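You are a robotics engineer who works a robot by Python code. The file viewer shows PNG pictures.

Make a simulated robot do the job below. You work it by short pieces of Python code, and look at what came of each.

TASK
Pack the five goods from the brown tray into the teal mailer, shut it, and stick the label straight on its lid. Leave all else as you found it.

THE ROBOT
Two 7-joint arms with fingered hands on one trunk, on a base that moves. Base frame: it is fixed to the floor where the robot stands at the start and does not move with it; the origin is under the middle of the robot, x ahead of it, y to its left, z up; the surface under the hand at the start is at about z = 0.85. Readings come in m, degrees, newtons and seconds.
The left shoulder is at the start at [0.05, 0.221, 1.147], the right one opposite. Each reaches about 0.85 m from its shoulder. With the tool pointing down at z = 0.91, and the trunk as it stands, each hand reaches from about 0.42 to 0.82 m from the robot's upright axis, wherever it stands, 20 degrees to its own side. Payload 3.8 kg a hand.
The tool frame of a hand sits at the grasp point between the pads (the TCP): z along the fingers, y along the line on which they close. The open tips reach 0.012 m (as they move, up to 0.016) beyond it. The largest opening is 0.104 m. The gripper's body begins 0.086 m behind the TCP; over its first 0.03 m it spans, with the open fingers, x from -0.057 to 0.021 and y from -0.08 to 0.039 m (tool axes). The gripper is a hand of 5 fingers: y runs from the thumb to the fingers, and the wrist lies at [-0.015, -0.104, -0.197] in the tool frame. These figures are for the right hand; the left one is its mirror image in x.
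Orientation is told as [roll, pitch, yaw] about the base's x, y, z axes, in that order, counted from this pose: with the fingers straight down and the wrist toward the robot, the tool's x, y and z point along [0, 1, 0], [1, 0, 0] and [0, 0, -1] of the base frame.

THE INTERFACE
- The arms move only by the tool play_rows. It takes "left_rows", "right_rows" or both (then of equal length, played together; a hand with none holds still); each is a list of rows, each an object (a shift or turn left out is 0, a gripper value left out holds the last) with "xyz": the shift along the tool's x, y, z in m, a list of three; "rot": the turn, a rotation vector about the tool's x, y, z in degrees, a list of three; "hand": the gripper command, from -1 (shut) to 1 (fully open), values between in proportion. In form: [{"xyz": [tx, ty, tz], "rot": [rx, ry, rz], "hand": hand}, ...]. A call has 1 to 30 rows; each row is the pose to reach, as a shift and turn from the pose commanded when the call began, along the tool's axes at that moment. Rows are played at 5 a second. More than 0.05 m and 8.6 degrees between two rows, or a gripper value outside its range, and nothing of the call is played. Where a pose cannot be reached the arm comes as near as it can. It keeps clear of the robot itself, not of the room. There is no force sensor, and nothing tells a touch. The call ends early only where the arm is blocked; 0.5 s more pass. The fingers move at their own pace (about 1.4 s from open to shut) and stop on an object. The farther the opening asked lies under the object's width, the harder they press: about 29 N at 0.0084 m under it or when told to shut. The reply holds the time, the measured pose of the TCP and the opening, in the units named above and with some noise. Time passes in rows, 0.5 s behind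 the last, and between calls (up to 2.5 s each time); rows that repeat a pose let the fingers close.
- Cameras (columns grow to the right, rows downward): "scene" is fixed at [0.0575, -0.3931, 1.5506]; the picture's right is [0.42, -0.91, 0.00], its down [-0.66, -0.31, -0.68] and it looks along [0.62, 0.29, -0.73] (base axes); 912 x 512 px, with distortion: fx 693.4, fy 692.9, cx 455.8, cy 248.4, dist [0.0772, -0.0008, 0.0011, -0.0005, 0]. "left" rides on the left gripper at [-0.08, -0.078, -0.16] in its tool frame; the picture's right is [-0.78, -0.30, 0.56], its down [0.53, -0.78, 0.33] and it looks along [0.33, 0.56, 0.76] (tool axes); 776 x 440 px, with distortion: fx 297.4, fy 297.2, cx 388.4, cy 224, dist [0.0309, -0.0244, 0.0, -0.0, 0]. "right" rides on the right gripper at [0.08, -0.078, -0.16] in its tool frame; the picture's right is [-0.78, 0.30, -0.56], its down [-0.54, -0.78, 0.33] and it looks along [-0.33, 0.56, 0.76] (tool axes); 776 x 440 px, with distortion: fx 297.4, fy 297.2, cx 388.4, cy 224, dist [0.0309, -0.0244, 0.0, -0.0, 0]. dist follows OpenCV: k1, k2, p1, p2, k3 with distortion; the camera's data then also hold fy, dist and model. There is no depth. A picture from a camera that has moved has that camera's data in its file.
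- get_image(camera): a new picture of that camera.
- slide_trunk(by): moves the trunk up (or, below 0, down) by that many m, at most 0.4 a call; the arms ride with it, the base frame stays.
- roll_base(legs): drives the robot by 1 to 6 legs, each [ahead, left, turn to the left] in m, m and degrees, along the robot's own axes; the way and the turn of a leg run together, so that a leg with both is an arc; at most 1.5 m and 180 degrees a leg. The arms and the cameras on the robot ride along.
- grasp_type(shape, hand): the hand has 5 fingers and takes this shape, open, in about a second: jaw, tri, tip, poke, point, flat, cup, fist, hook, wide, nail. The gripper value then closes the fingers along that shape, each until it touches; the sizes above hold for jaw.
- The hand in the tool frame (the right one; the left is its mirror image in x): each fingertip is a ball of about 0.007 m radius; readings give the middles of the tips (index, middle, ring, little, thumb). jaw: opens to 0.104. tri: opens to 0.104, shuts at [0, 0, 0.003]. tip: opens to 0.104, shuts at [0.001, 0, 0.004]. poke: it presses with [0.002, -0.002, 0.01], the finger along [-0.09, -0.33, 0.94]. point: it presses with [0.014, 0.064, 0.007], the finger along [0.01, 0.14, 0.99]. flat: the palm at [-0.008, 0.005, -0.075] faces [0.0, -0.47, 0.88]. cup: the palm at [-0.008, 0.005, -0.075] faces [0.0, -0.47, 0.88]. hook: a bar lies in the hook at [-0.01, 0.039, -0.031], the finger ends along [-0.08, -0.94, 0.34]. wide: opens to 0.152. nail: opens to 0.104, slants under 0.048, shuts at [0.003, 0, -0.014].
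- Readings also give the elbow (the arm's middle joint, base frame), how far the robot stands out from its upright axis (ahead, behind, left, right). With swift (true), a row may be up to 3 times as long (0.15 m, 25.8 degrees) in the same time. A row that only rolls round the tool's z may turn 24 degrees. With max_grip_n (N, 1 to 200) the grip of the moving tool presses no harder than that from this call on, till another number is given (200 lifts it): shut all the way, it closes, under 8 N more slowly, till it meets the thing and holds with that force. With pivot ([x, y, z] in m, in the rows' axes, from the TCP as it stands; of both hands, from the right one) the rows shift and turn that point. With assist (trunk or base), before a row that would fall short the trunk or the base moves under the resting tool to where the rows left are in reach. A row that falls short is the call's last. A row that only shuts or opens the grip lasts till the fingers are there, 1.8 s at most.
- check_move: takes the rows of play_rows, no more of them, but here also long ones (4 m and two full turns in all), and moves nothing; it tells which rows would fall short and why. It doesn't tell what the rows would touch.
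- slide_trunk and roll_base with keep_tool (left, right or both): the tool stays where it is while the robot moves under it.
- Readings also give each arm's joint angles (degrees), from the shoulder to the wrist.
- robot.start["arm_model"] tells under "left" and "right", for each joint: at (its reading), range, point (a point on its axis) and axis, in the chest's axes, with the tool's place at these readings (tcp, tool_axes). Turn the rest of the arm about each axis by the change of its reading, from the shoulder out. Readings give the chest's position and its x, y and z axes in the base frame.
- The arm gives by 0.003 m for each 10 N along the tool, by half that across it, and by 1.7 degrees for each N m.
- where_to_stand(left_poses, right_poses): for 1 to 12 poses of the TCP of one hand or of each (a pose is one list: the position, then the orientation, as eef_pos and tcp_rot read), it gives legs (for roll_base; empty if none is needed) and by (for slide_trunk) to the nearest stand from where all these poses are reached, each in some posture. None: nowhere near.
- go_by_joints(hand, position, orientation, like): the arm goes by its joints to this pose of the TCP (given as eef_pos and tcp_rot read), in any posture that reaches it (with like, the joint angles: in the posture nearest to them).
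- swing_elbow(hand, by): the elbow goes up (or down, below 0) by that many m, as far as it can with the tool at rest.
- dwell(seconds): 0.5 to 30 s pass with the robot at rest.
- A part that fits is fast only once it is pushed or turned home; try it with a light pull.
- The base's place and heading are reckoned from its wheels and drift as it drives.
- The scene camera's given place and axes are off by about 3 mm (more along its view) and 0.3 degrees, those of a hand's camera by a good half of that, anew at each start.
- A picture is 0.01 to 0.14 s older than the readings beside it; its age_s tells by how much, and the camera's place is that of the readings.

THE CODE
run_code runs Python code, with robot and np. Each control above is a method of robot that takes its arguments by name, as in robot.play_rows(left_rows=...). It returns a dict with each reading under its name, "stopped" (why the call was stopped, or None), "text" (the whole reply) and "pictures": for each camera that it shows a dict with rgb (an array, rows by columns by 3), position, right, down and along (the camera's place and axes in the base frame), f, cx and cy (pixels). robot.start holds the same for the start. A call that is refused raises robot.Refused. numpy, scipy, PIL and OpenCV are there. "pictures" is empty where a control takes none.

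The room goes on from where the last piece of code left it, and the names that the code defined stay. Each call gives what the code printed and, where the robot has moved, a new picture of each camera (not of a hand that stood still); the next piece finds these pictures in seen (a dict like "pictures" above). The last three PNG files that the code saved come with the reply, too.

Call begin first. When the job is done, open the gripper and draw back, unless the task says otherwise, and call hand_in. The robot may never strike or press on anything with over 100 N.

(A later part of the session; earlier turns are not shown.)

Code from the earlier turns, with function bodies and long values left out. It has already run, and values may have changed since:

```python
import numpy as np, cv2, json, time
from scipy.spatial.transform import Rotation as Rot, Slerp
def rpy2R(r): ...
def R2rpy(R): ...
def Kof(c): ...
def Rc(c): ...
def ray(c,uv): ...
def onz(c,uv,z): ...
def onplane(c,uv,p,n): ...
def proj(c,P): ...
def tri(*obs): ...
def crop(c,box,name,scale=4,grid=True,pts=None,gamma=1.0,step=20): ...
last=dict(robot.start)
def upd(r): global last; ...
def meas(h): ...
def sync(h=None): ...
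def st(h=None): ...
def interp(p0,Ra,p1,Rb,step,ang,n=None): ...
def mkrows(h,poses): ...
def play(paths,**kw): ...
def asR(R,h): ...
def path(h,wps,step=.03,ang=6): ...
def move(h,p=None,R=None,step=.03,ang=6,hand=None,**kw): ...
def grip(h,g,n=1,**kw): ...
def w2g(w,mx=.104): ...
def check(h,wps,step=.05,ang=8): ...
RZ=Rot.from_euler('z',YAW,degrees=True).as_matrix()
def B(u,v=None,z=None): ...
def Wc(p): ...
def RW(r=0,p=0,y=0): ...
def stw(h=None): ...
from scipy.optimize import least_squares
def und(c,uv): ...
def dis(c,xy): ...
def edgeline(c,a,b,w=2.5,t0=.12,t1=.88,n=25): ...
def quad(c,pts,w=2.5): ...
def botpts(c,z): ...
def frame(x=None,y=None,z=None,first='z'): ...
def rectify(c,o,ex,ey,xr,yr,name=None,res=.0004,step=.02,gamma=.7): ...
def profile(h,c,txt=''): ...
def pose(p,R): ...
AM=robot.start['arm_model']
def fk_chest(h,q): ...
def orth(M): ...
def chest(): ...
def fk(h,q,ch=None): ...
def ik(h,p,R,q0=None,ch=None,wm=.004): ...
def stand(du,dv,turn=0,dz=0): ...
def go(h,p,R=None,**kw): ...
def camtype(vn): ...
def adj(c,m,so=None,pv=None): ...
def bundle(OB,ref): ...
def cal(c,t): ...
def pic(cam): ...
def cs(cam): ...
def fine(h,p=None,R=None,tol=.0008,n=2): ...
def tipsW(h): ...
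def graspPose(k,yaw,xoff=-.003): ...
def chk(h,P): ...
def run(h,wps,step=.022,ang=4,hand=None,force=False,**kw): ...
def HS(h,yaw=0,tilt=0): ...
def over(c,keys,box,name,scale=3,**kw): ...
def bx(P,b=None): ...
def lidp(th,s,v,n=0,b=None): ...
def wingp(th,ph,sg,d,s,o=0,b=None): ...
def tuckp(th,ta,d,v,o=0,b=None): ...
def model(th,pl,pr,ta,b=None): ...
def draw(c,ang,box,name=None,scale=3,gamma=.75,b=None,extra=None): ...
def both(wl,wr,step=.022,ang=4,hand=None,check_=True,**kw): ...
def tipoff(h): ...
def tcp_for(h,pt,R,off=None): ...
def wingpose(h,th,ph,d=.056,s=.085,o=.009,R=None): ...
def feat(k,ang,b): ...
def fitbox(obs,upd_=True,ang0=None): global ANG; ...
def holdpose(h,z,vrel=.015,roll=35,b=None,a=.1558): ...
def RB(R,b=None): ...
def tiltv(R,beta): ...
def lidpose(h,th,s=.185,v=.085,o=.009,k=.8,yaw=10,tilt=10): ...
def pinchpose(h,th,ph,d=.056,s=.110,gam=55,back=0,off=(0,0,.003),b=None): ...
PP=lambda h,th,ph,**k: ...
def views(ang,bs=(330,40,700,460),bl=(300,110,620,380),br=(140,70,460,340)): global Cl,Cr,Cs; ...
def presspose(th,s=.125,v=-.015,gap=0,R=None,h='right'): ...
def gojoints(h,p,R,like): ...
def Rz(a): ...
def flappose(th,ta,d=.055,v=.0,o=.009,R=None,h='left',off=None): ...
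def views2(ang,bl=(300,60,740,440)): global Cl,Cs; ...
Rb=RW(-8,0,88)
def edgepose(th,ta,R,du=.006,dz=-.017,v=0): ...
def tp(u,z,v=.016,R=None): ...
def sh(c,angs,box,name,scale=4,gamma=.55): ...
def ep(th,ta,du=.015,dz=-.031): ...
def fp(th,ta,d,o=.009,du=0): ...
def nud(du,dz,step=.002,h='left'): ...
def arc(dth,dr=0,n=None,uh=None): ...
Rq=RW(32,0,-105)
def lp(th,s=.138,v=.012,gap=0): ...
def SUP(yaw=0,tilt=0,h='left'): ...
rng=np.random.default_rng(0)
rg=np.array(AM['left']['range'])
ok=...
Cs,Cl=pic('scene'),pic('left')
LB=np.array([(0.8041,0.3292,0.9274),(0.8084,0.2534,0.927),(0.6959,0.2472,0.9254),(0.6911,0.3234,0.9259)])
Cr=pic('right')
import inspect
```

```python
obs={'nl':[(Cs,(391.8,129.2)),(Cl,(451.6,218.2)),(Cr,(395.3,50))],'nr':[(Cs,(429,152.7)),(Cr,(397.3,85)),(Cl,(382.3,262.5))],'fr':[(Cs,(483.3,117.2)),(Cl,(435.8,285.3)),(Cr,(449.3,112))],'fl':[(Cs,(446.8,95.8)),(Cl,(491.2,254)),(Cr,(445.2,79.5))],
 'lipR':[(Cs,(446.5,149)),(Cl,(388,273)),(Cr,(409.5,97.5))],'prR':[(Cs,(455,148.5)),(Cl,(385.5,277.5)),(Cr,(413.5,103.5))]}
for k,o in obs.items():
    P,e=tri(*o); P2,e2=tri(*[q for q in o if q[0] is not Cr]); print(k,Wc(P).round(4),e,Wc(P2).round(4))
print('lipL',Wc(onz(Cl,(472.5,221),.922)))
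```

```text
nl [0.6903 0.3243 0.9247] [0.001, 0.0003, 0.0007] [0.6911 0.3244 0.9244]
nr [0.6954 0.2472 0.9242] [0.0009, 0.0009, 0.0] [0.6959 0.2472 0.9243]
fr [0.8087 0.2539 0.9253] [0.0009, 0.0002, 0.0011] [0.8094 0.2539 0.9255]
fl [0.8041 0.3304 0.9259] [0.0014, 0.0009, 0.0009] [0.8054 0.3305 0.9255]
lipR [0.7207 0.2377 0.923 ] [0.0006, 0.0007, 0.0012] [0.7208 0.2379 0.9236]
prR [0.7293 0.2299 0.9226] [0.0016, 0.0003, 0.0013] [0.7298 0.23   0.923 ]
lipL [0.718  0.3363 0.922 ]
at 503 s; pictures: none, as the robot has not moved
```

```python
Rl=SUP(3.3,0); ax=np.array([np.cos(np.radians(3.3)),np.sin(np.radians(3.3)),0]); NE=np.array([.6933,.2858,.9243])
pg=NE+ax*(.0138-.0032)+[0,0,-.0028]
ok=run('left',[(pg-ax*.04+[0,0,.01],Rl),(pg-ax*.03,Rl)],step=.015)
fine('left'); stw('left')
ok=run('left',[(pg,Rl)],step=.006); 
upd(robot.dwell(seconds=.5)); stw('left'); print(tipsW('left')[[0,4]])
Cs,Cl,Cr=pic('scene'),pic('left'),pic('right')
crop(Cl,(330,200,560,380),'b.png',5,gamma=.7); crop(Cs,(340,80,520,200),'a.png',7,gamma=.7); crop(Cr,(345,20,475,150),'c.png',7,gamma=.7)
```

```text
left W [0.6718 0.2858 0.92  ] rotW [-113.9   89.7   69.4] w 0.028 err [-0.0022  0.0011 -0.0015] 0.3 J [61.5, 55.1, -64.7, 102.8, 24.5, -55.6, -119.0] elbW [0.22 0.46 1.04]
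left W [0.703  0.2856 0.9213] rotW [-113.1   89.7   69.8] w 0.028 err [-0.0009 -0.0008 -0.0002] 0.5 J [63.9, 50.7, -64.9, 95.1, 26.6, -53.3, -123.0] elbW [0.23 0.45 1.04]
[[0.7065 0.2857 0.8996]
 [0.7061 0.2853 0.9452]]
at 509 s; pictures: scene, left, b.png, a.png, c.png
```

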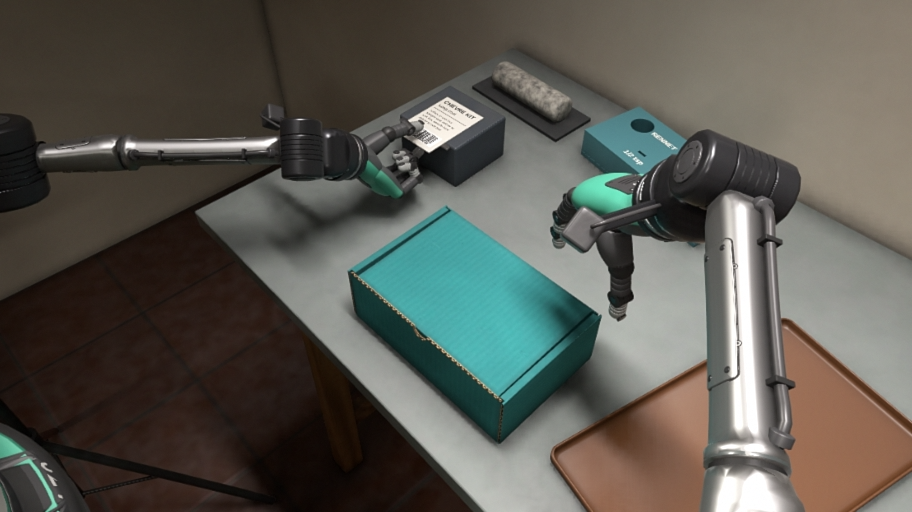

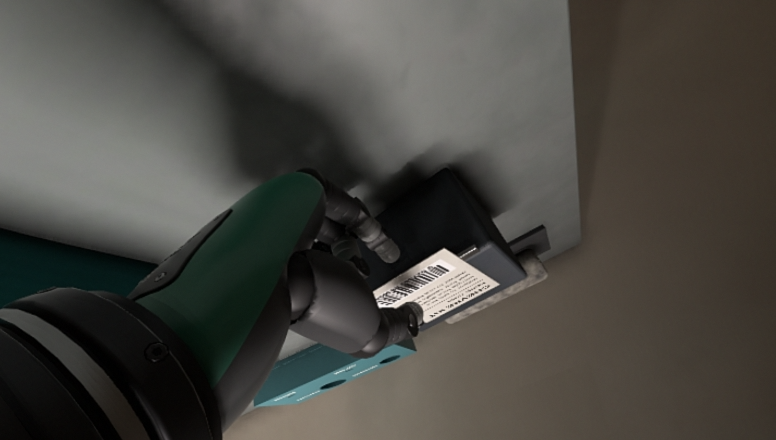

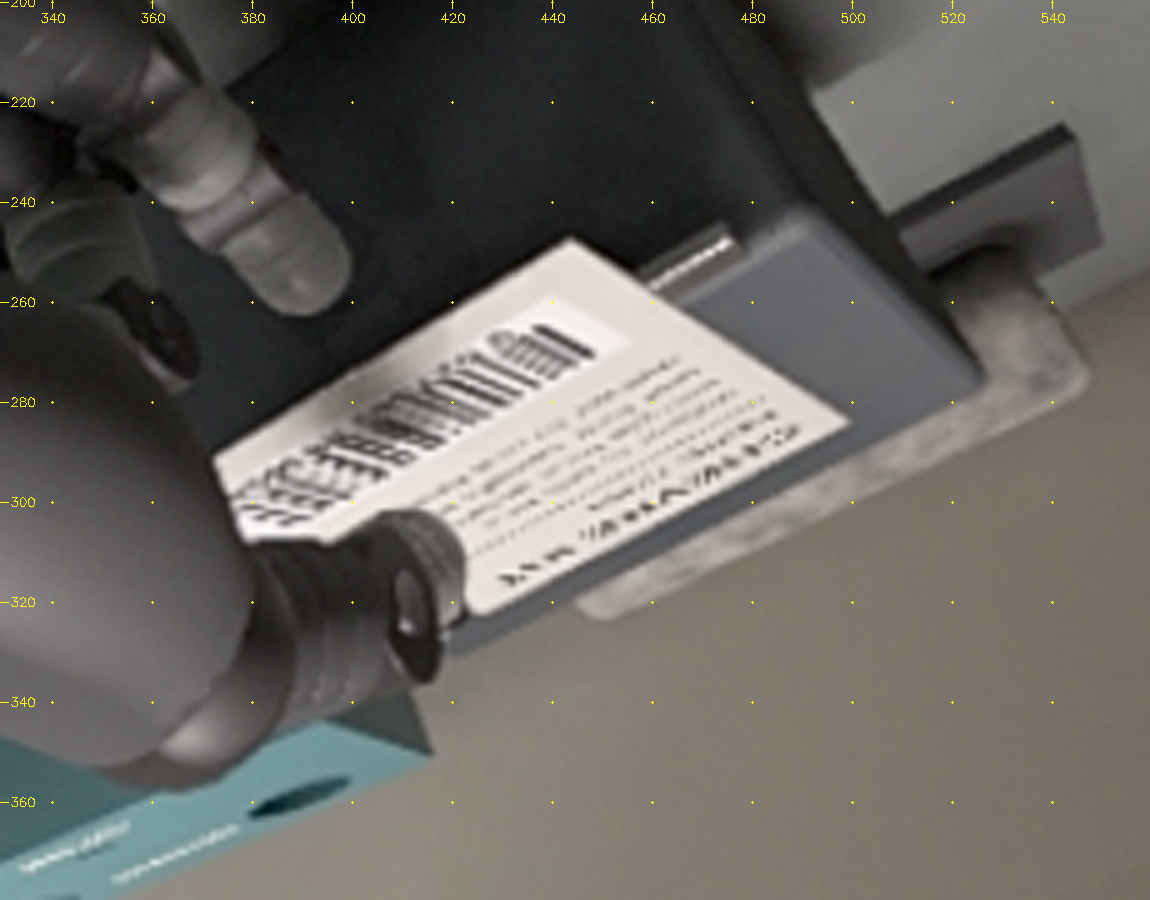

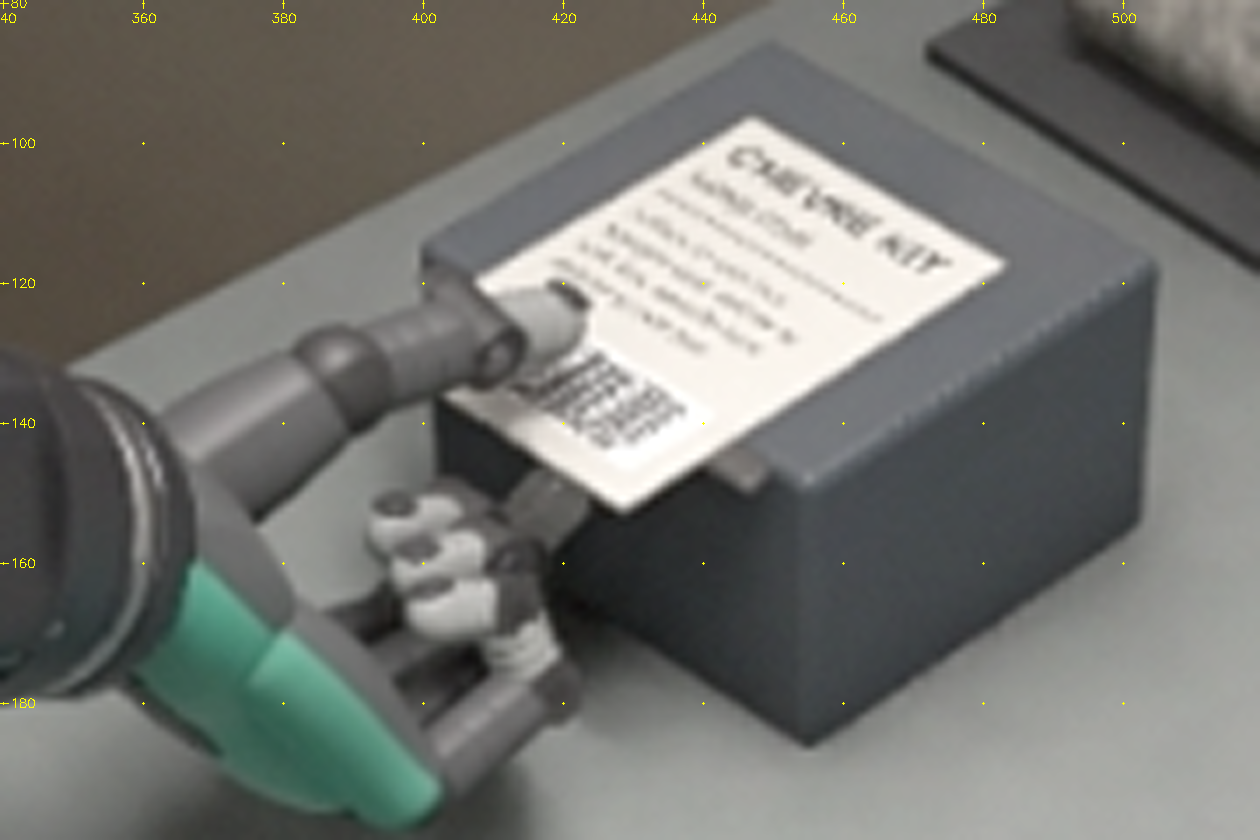

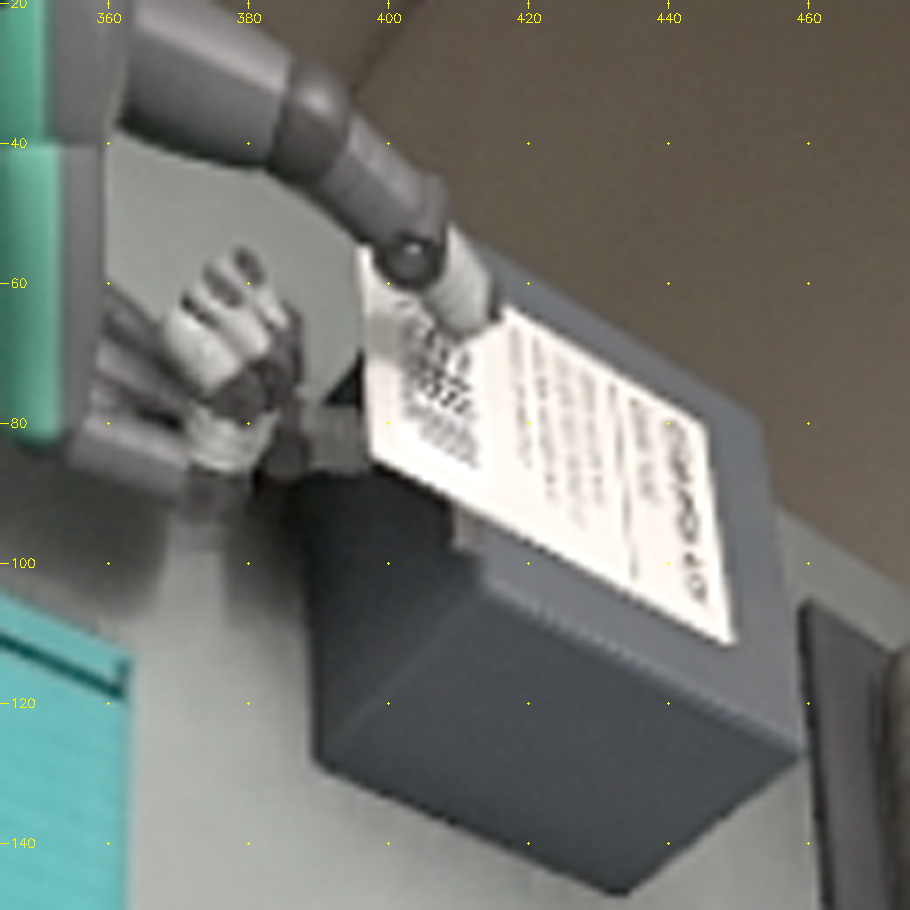

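```python
grip('left',w2g(.012),3); t=tipsW('left')[[0,4]]; print(t, t.mean(0), last['left_width'])
dz=.9243-t.mean(0)[2]-.0003; print(dz)
if abs(dz)>.0005: nud(0,float(np.clip(dz,-.003,.003)))
grip('left',w2g(.005),3); t=tipsW('left')[[0,4]]; print(t, t.mean(0), last['left_width'])
grip('left',-1,4,max_grip_n=10); t=tipsW('left')[[0,4]]; print(t, t.mean(0), last['left_width'])
stw('left')
Cs,Cl,Cr=pic('scene'),pic('left'),pic('right')
crop(Cl,(330,200,560,380),'b.png',5,gamma=.7); crop(Cs,(340,80,520,200),'a.png',7,gamma=.7); crop(Cr,(345,20,475,150),'c.png',7,gamma=.7)
```

```text
[[0.7072 0.2877 0.908 ]
 [0.7059 0.2859 0.9345]] [0.7066 0.2868 0.9213] 0.0118
0.0027424772287450664
[[0.7056 0.2886 0.9202]
 [0.7048 0.2866 0.9301]] [0.7052 0.2876 0.9252] 0.0067
[[0.7042 0.2895 0.9194]
 [0.7029 0.2872 0.9297]] [0.7035 0.2884 0.9246] 0.0078
left W [0.7021 0.2864 0.9241] rotW [-118.    89.7   65. ] w 0.0078 err [-0.0017 -0.     -0.0001] 0.4 J [64.1, 51.0, -64.8, 95.4, 27.0, -53.6, -123.2] elbW [0.24 0.45 1.04]
at 514 s; pictures: scene, left, b.png, a.png, c.png
```

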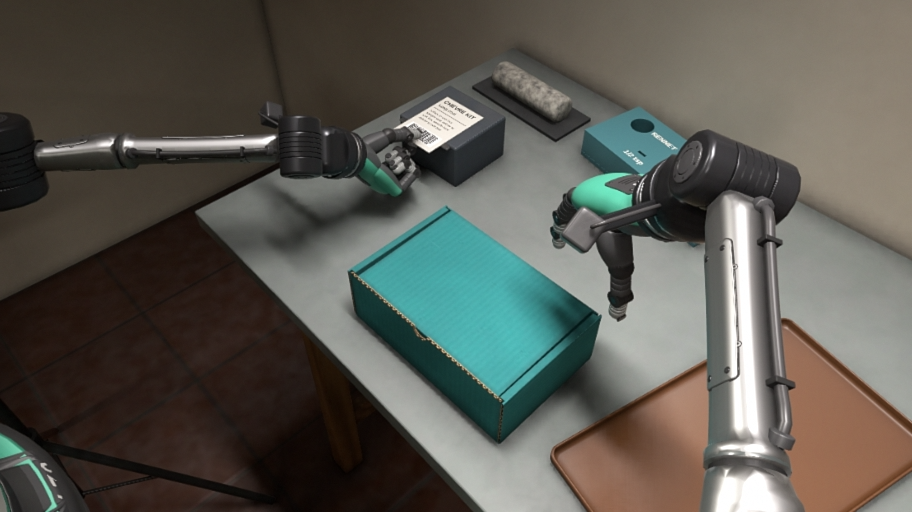

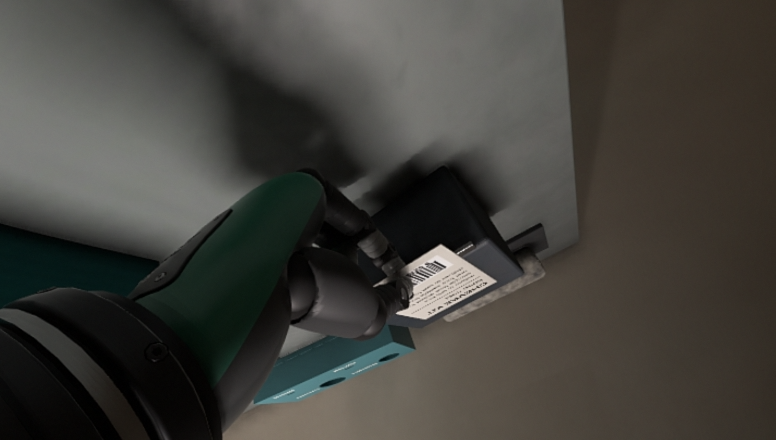

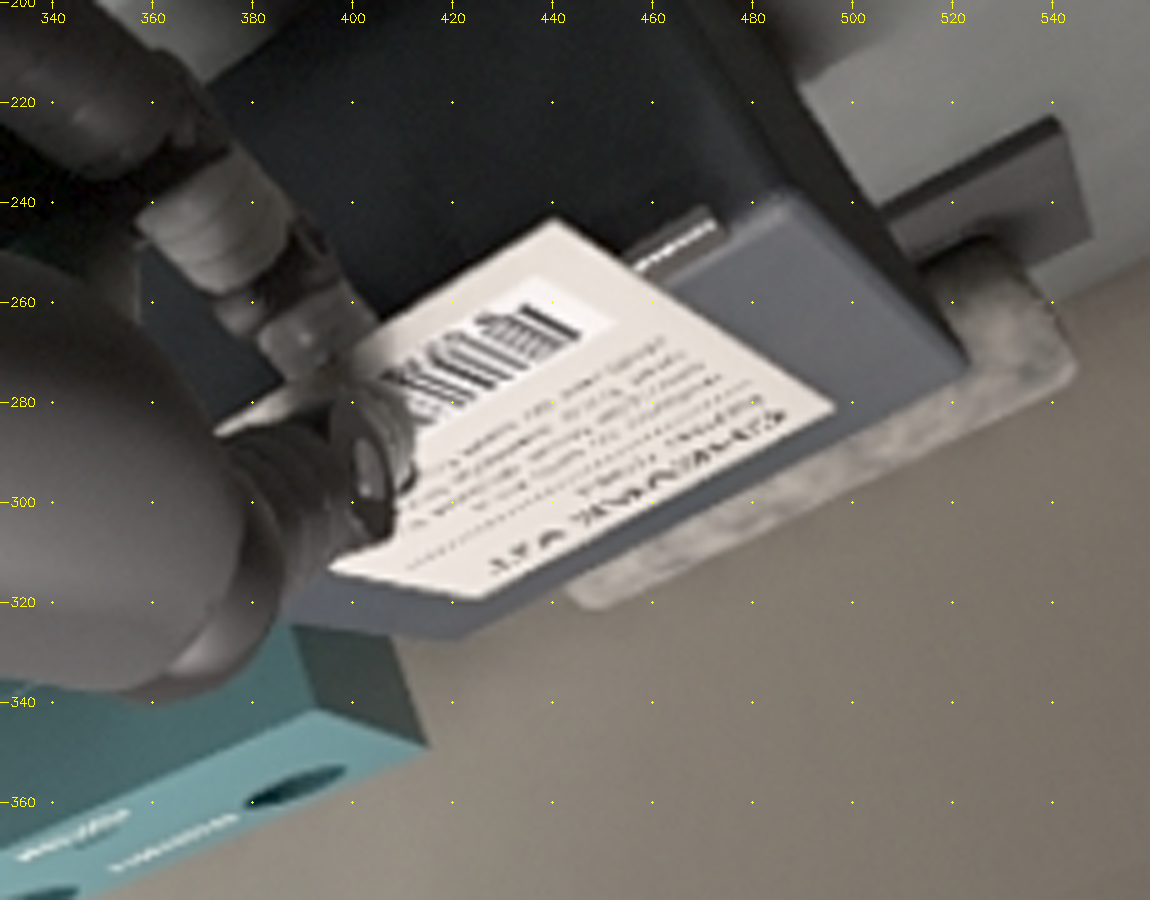

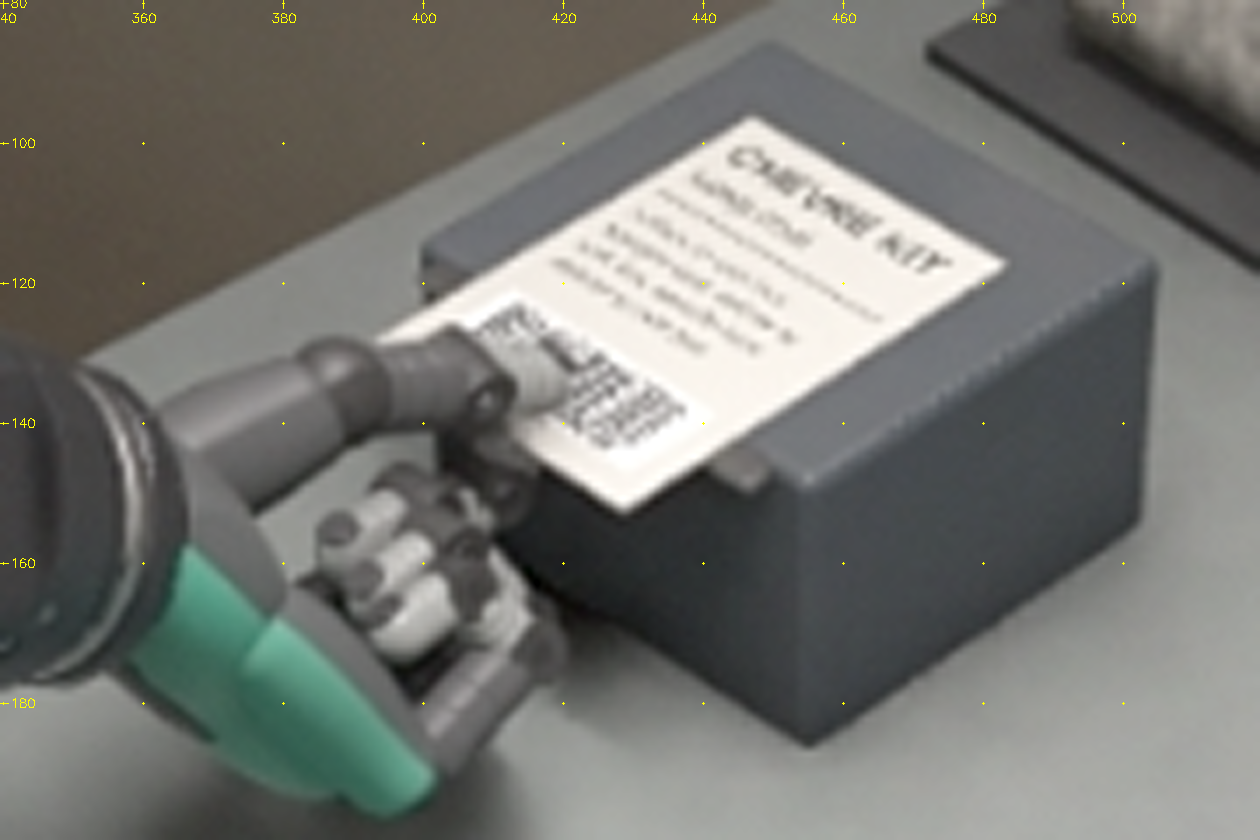

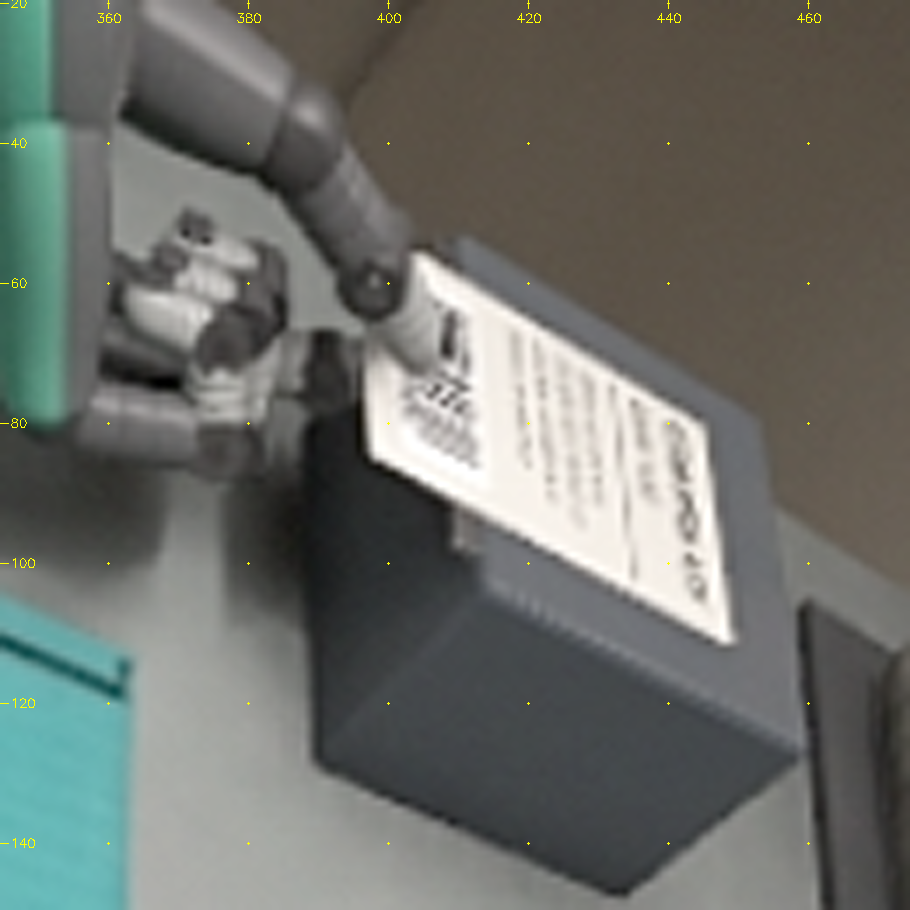

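```python
nud(-.001,.007,step=.002)
stw('left'); t=tipsW('left')[[0,4]]; print(t)
Cs,Cl,Cr=pic('scene'),pic('left'),pic('right')
crop(Cl,(330,200,560,380),'b.png',5,gamma=.7); crop(Cs,(340,80,520,200),'a.png',7,gamma=.7); crop(Cr,(345,20,475,150),'c.png',7,gamma=.7)
```

```text
left W [0.7027 0.2845 0.9326] rotW [-110.6   89.7   72.4] w 0.0079 err [-0.0002 -0.002   0.0014] 0.4 J [64.6, 51.3, -64.6, 96.1, 27.7, -54.3, -123.6] elbW [0.23 0.45 1.04]
[[0.7048 0.2876 0.9279]
 [0.7035 0.2853 0.9382]]
at 515 s; pictures: scene, left, b.png, a.png, c.png
```

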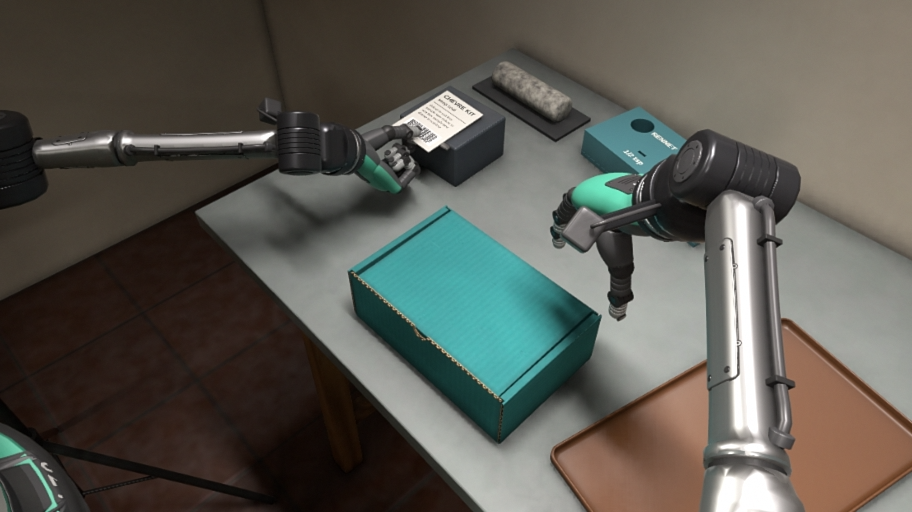

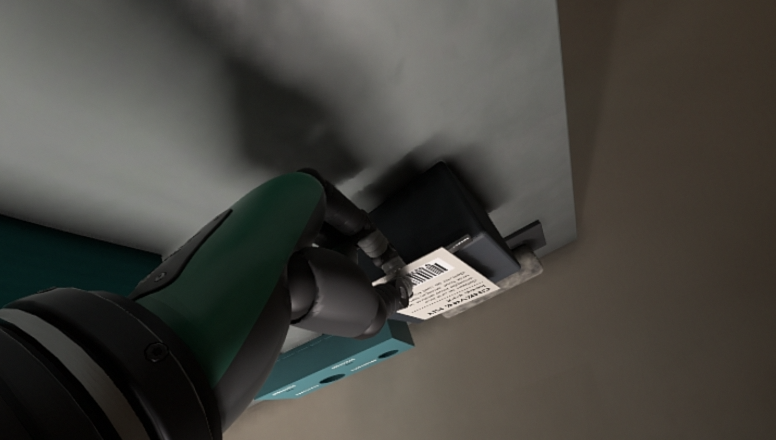

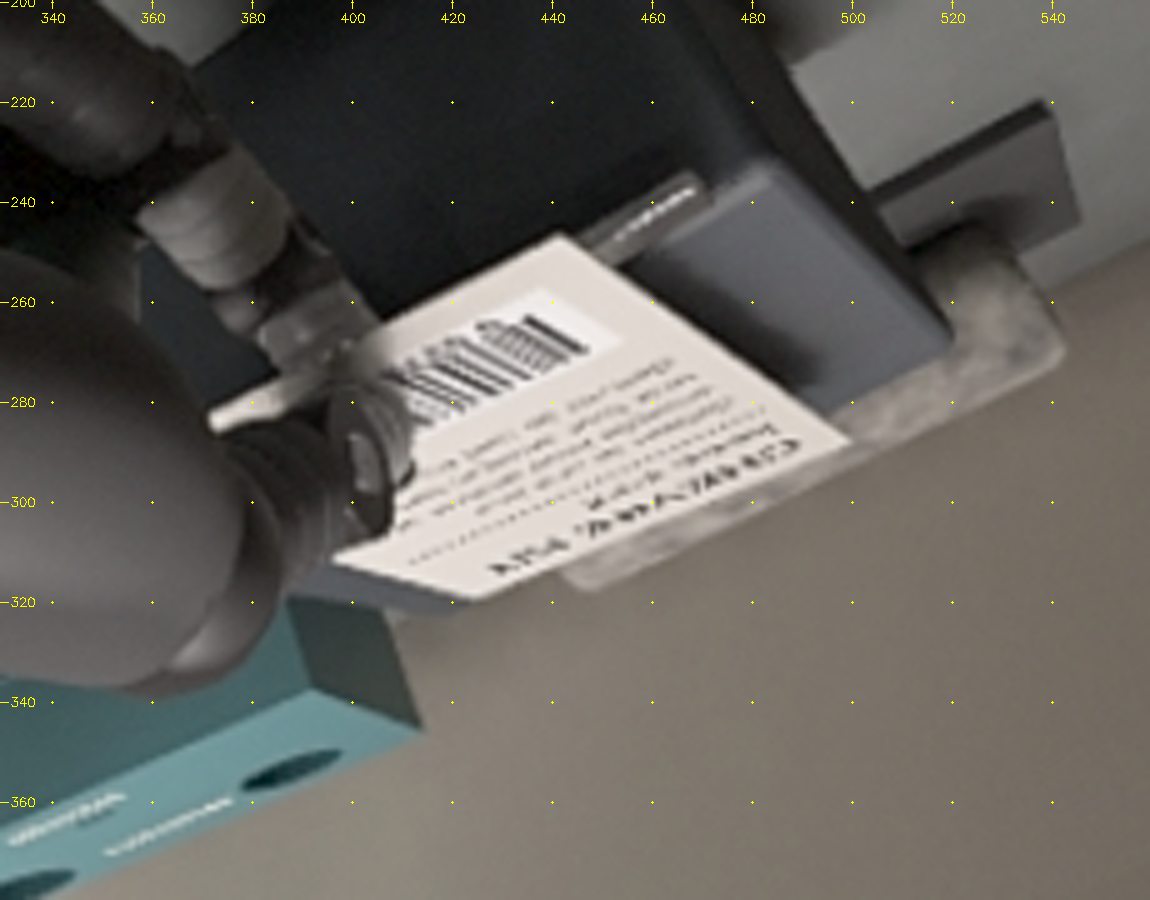

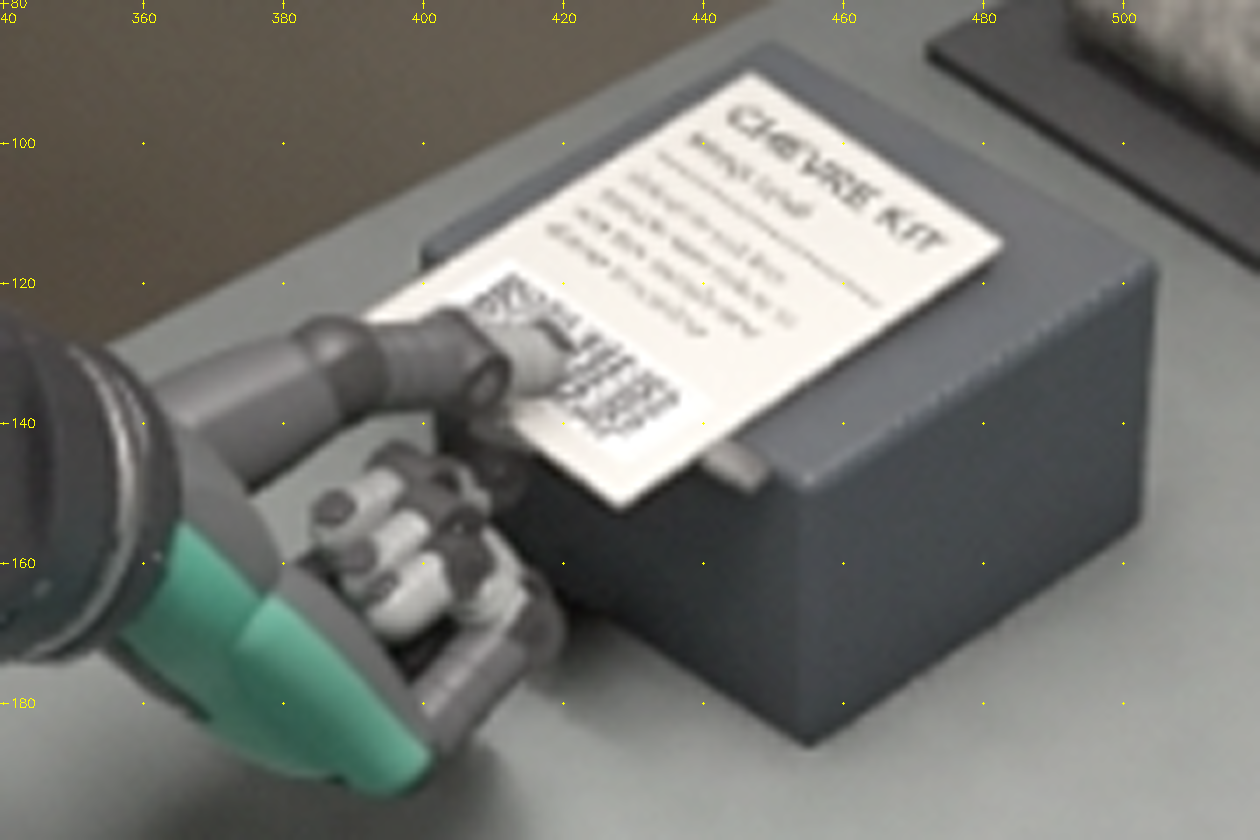

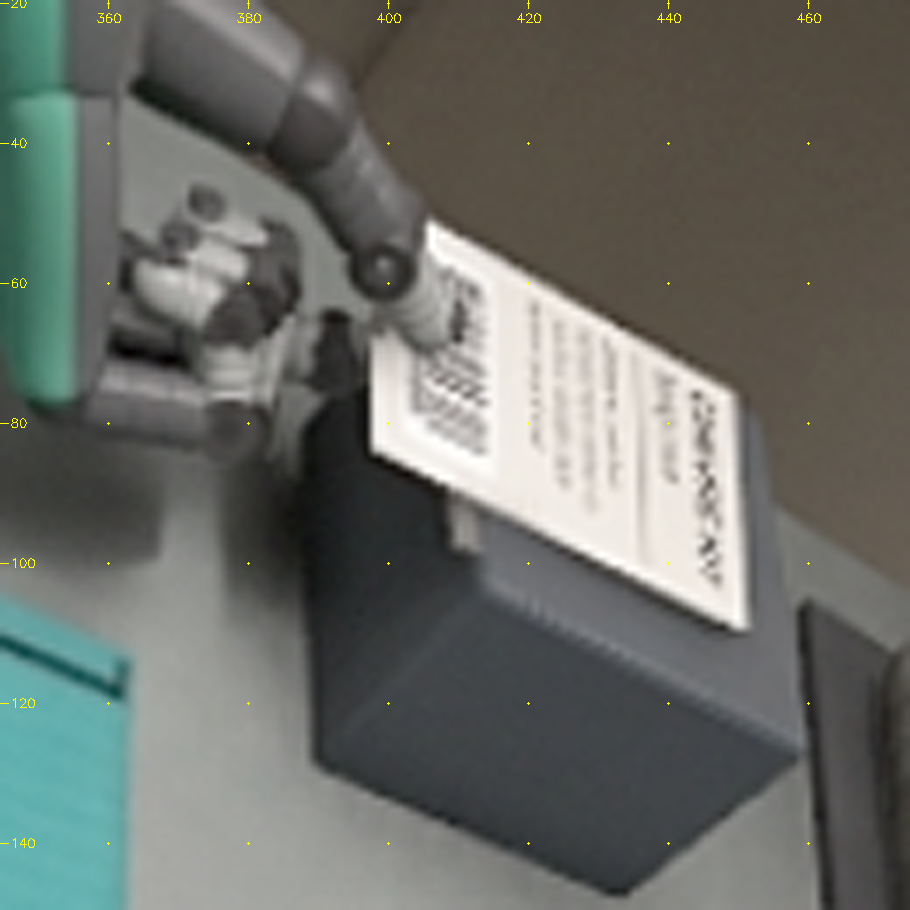

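```python
nud(-.01,.05,step=.01)
run('right',[(np.array([.57,-.17,1.03]),RW(0,0,70))])
r=upd(robot.grasp_type(shape='poke',hand='right'))
ok=run('left',[(np.array([.66,.26,1.01]),Rl),(np.array([.56,.10,1.015]),SUP(2,0)),(np.array([.512,.018,1.005]),SUP(1.7,0))],step=.016,ang=3)
upd(robot.dwell(seconds=.5)); stw()
Cs,Cl,Cr=pic('scene'),pic('left'),pic('right')
crop(Cl,(330,200,560,380),'b.png',5,gamma=.7,step=10); crop(Cs,(380,170,560,310),'a.png',7,gamma=.7,step=10); crop(Cr,(0,0,500,340),'c.png',3,gamma=.7)
```

```text
left W [0.5102 0.0197 1.0032] rotW [-115.5   89.7   65.9] w 0.006 err [-0.0018  0.0017 -0.0018] 0.4 J [70.6, 21.2, -75.2, 123.1, 14.6, -105.2, -100.1] elbW [0.31 0.32 1.02]
right W [ 0.5706 -0.1739  1.0307] rotW [ 0.1 -0.2 70.5] w 0.0001 err [ 0.0006 -0.0039  0.0007] 0.5 J [104.8, 53.9, -85.8, 84.9, 116.6, -70.7, -40.6] elbW [ 0.26 -0.43  1.17]
at 525 s; pictures: scene, right, left, b.png, a.png, c.png
```

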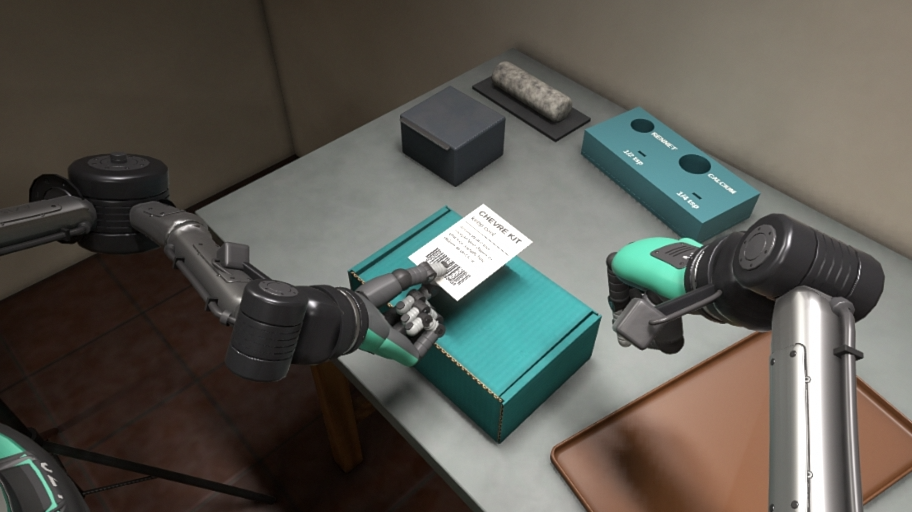

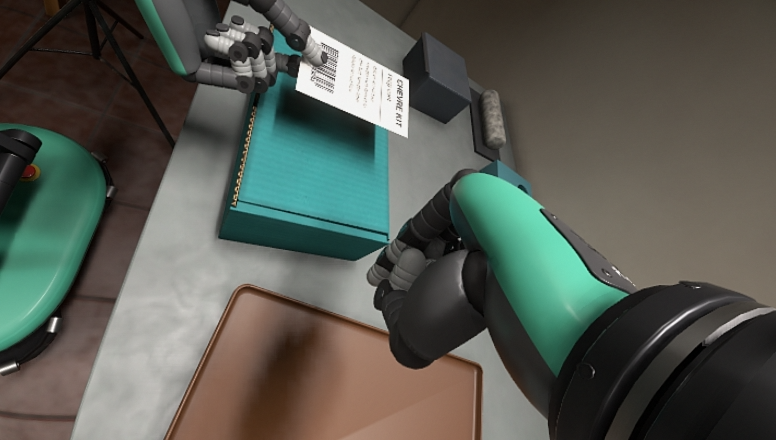

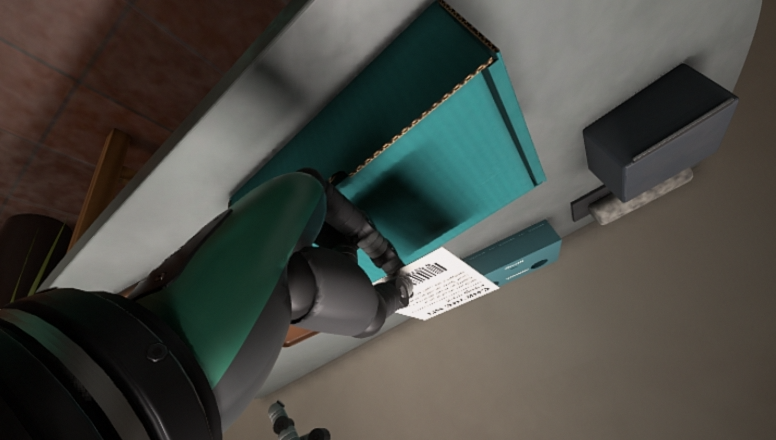

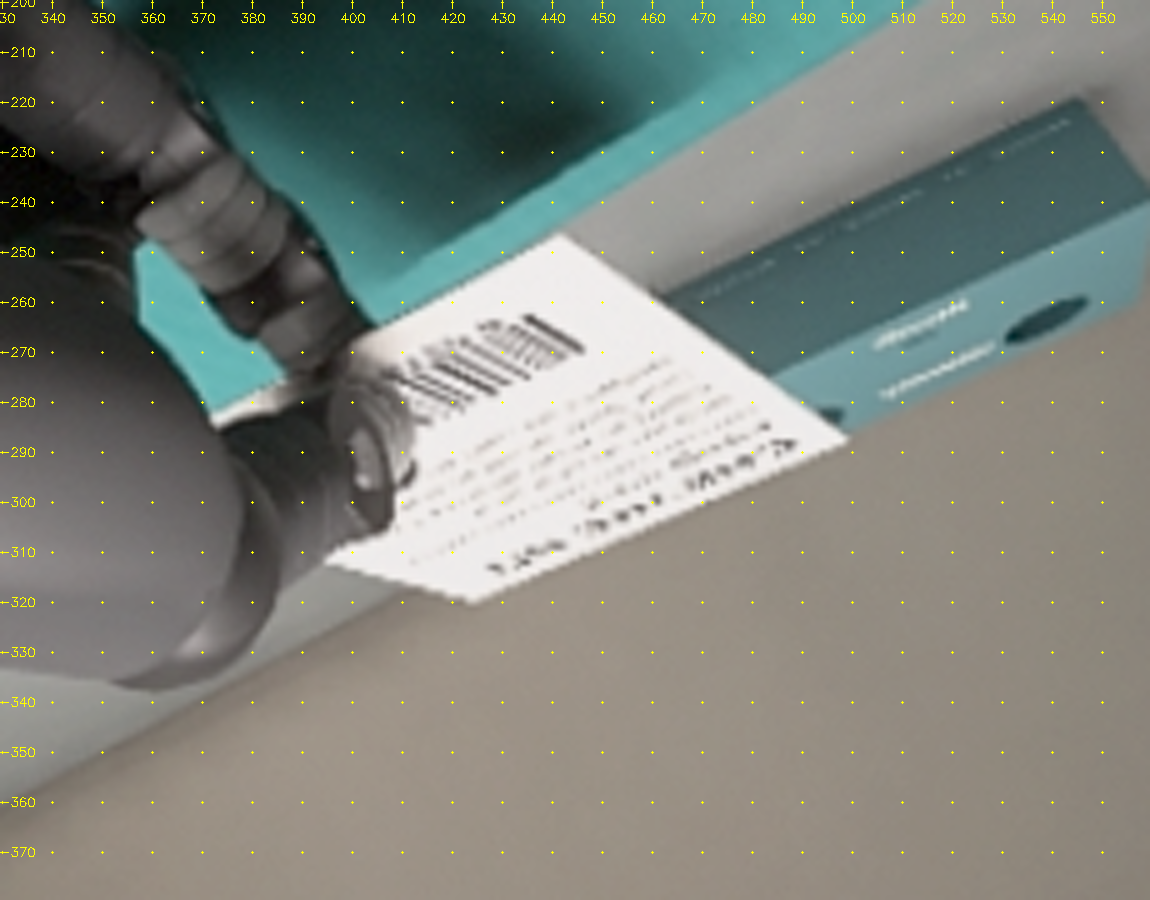

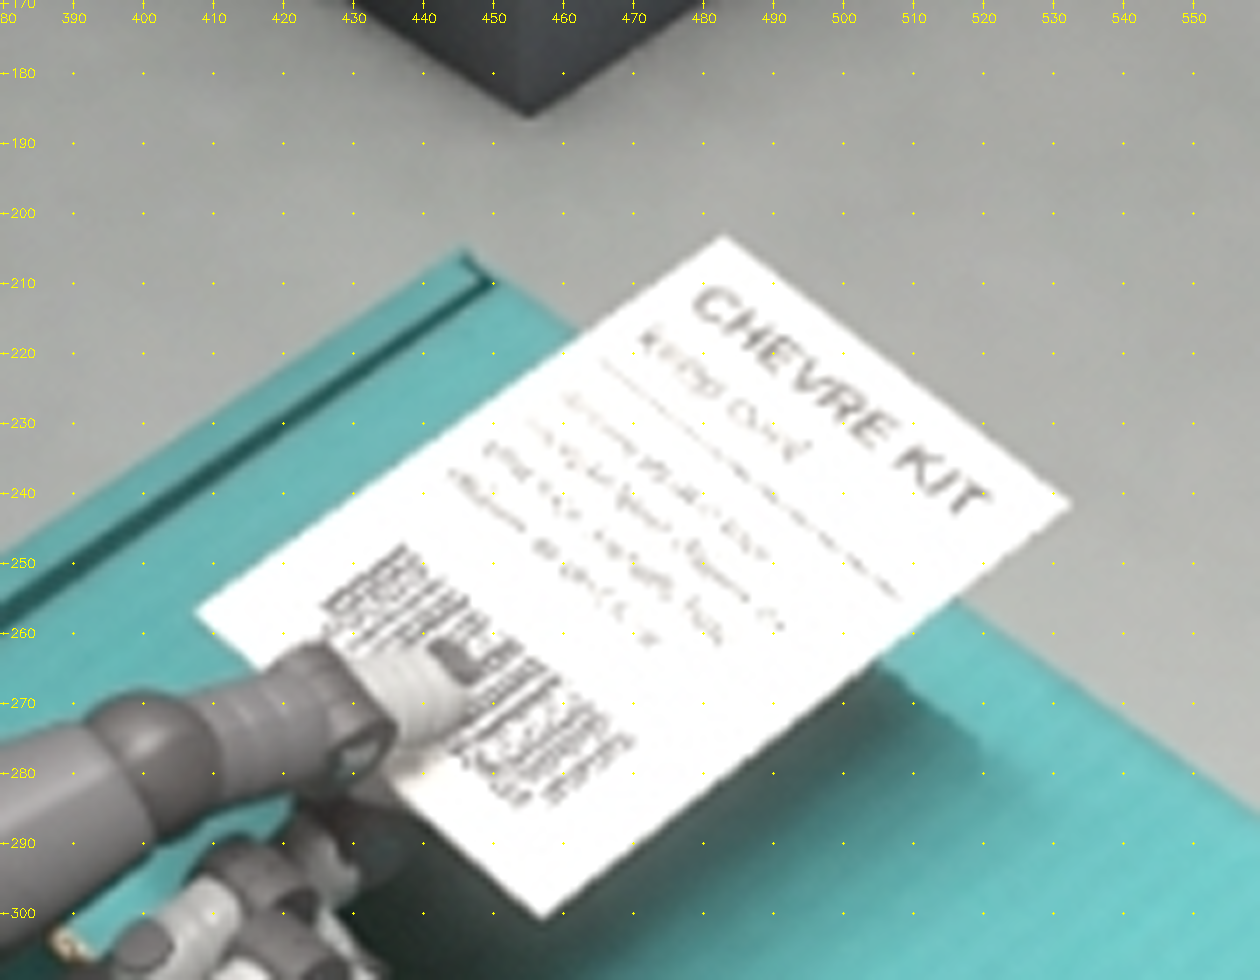

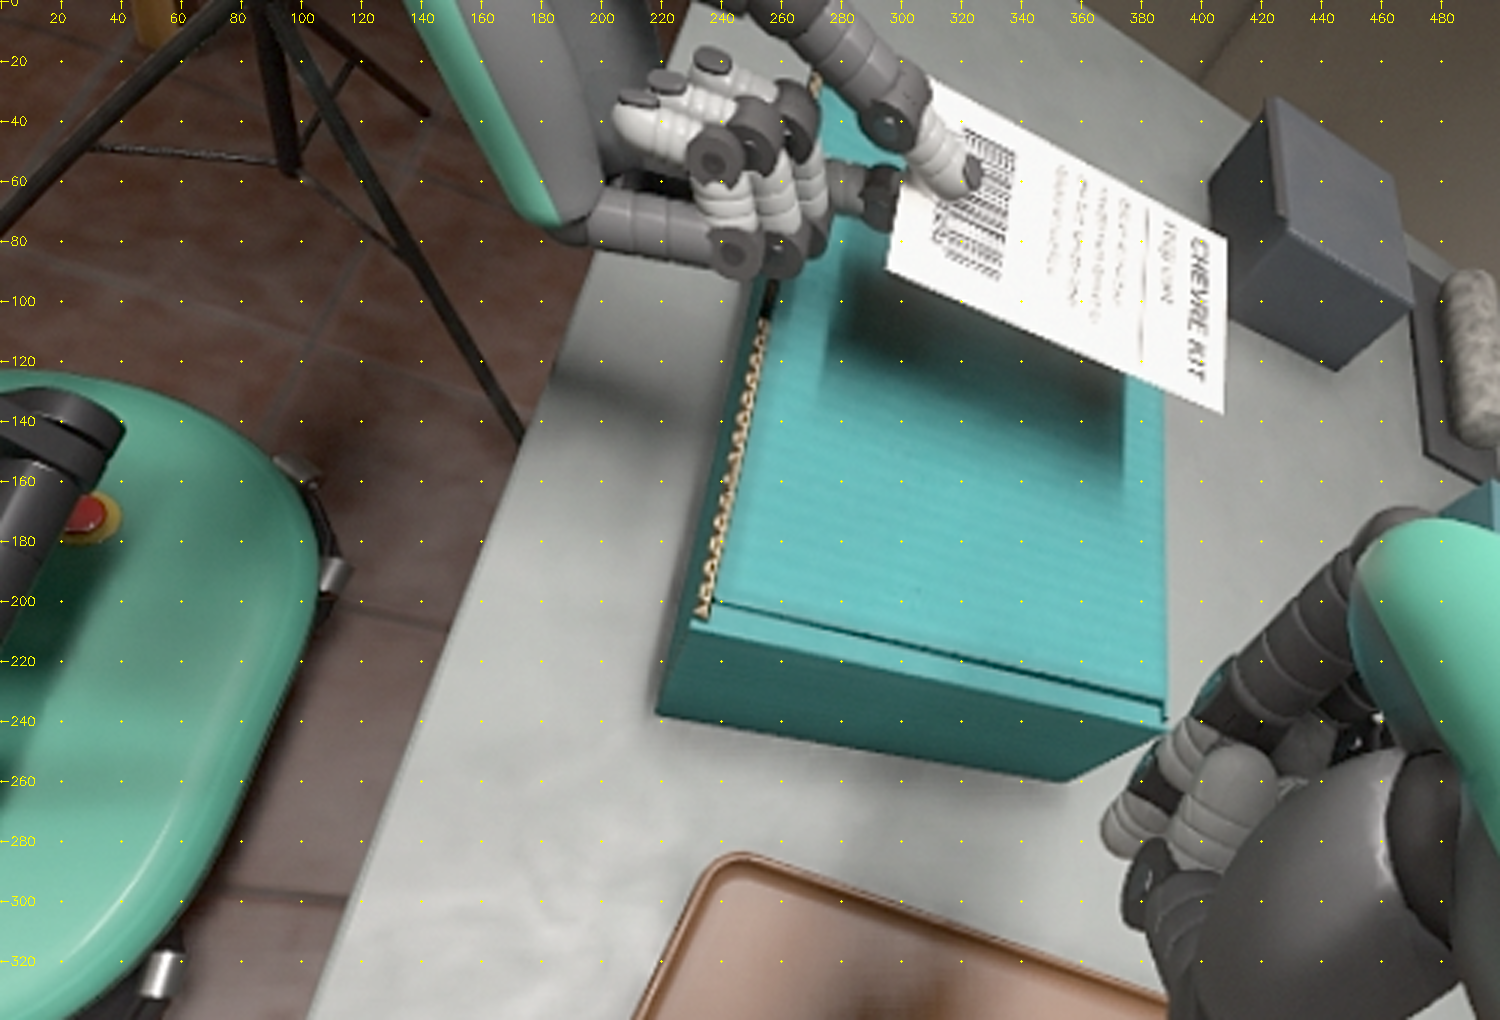

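```python
obs={'nl':[(Cs,(407,257)),(Cl,(441.5,246))],'nr':[(Cs,(457,301)),(Cr,(294.7,89))],'fr':[(Cs,(533,241.5)),(Cl,(424,320.3)),(Cr,(407.5,137.5))],'fl':[(Cs,(483,203)),(Cl,(499.5,287.3)),(Cr,(408.7,79.3))]}
for k,o in obs.items():
    P,e=tri(*o); print(k,Wc(P).round(4),e)
LW,LL=.0765,.1135
LC={'nl':[0,LW/2,0],'nr':[0,-LW/2,0],'fr':[LL,-LW/2,0],'fl':[LL,LW/2,0]}
def fitlab(obs,x0=None):
    def f(x): 
        R=Rot.from_euler('xyz',x[3:],degrees=True).as_matrix()
        return np.concatenate([proj(c,B(x[:3]+R@np.array(LC[k])))-uv for k,o in obs.items() for c,uv in o])
    r=least_squares(f,x0 if x0 is not None else [.5,.02,1.0,0,0,0],x_scale=[.001]*3+[1]*3); print('label near-mid',r.x[:3].round(4),'rpy',r.x[3:].round(2),'res',np.abs(r.fun).max().round(2)); return r.x
xl=fitlab(obs)
stw('left'); print(tipsW('left'))
ex,ey=RZ@np.array([0,-1,0.]),RZ@np.array([-1,0,0.])
rectify(Cs,B([.56,.018,.935]),ex,ey,(-.14,.14),(-.1,.1),'a.png',res=.00022)
rectify(Cr,B([.56,.018,.935]),ex,ey,(-.14,.14),(-.1,.1),'c.png',res=.00022)
rectify(Cl,B([.56,.018,.935]),ex,ey,(-.14,.14),(-.1,.1),'b.png',res=.00022);
```

```text
nl [0.5018 0.0572 1.0043] [0.0006, 0.0006]
nr [ 0.5019 -0.0211  1.0007] [0.0002, 0.0002]
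fr [ 0.6165 -0.0173  1.0039] [0.0009, 0.0009, 0.0009]
fl [0.6152 0.0593 1.0089] [0.0008, 0.0006, 0.0007]
label near-mid [0.5023 0.0192 1.0018] rpy [ 4.18 -2.45  0.89] res 0.99
left W [0.5102 0.0197 1.0032] rotW [-115.5   89.7   65.9] w 0.006 err [-0.0018  0.0017 -0.0018] 0.4 J [70.6, 21.2, -75.2, 123.1, 14.6, -105.2, -100.1] elbW [0.31 0.32 1.02]
[[ 0.5123  0.0228  0.9985]
 [ 0.4521  0.0095  1.0056]
 [ 0.4463 -0.0062  1.0072]
 [ 0.4414 -0.0188  1.0081]
 [ 0.5121  0.021   1.0089]]
at 525 s; pictures: a.png, c.png, b.png
```

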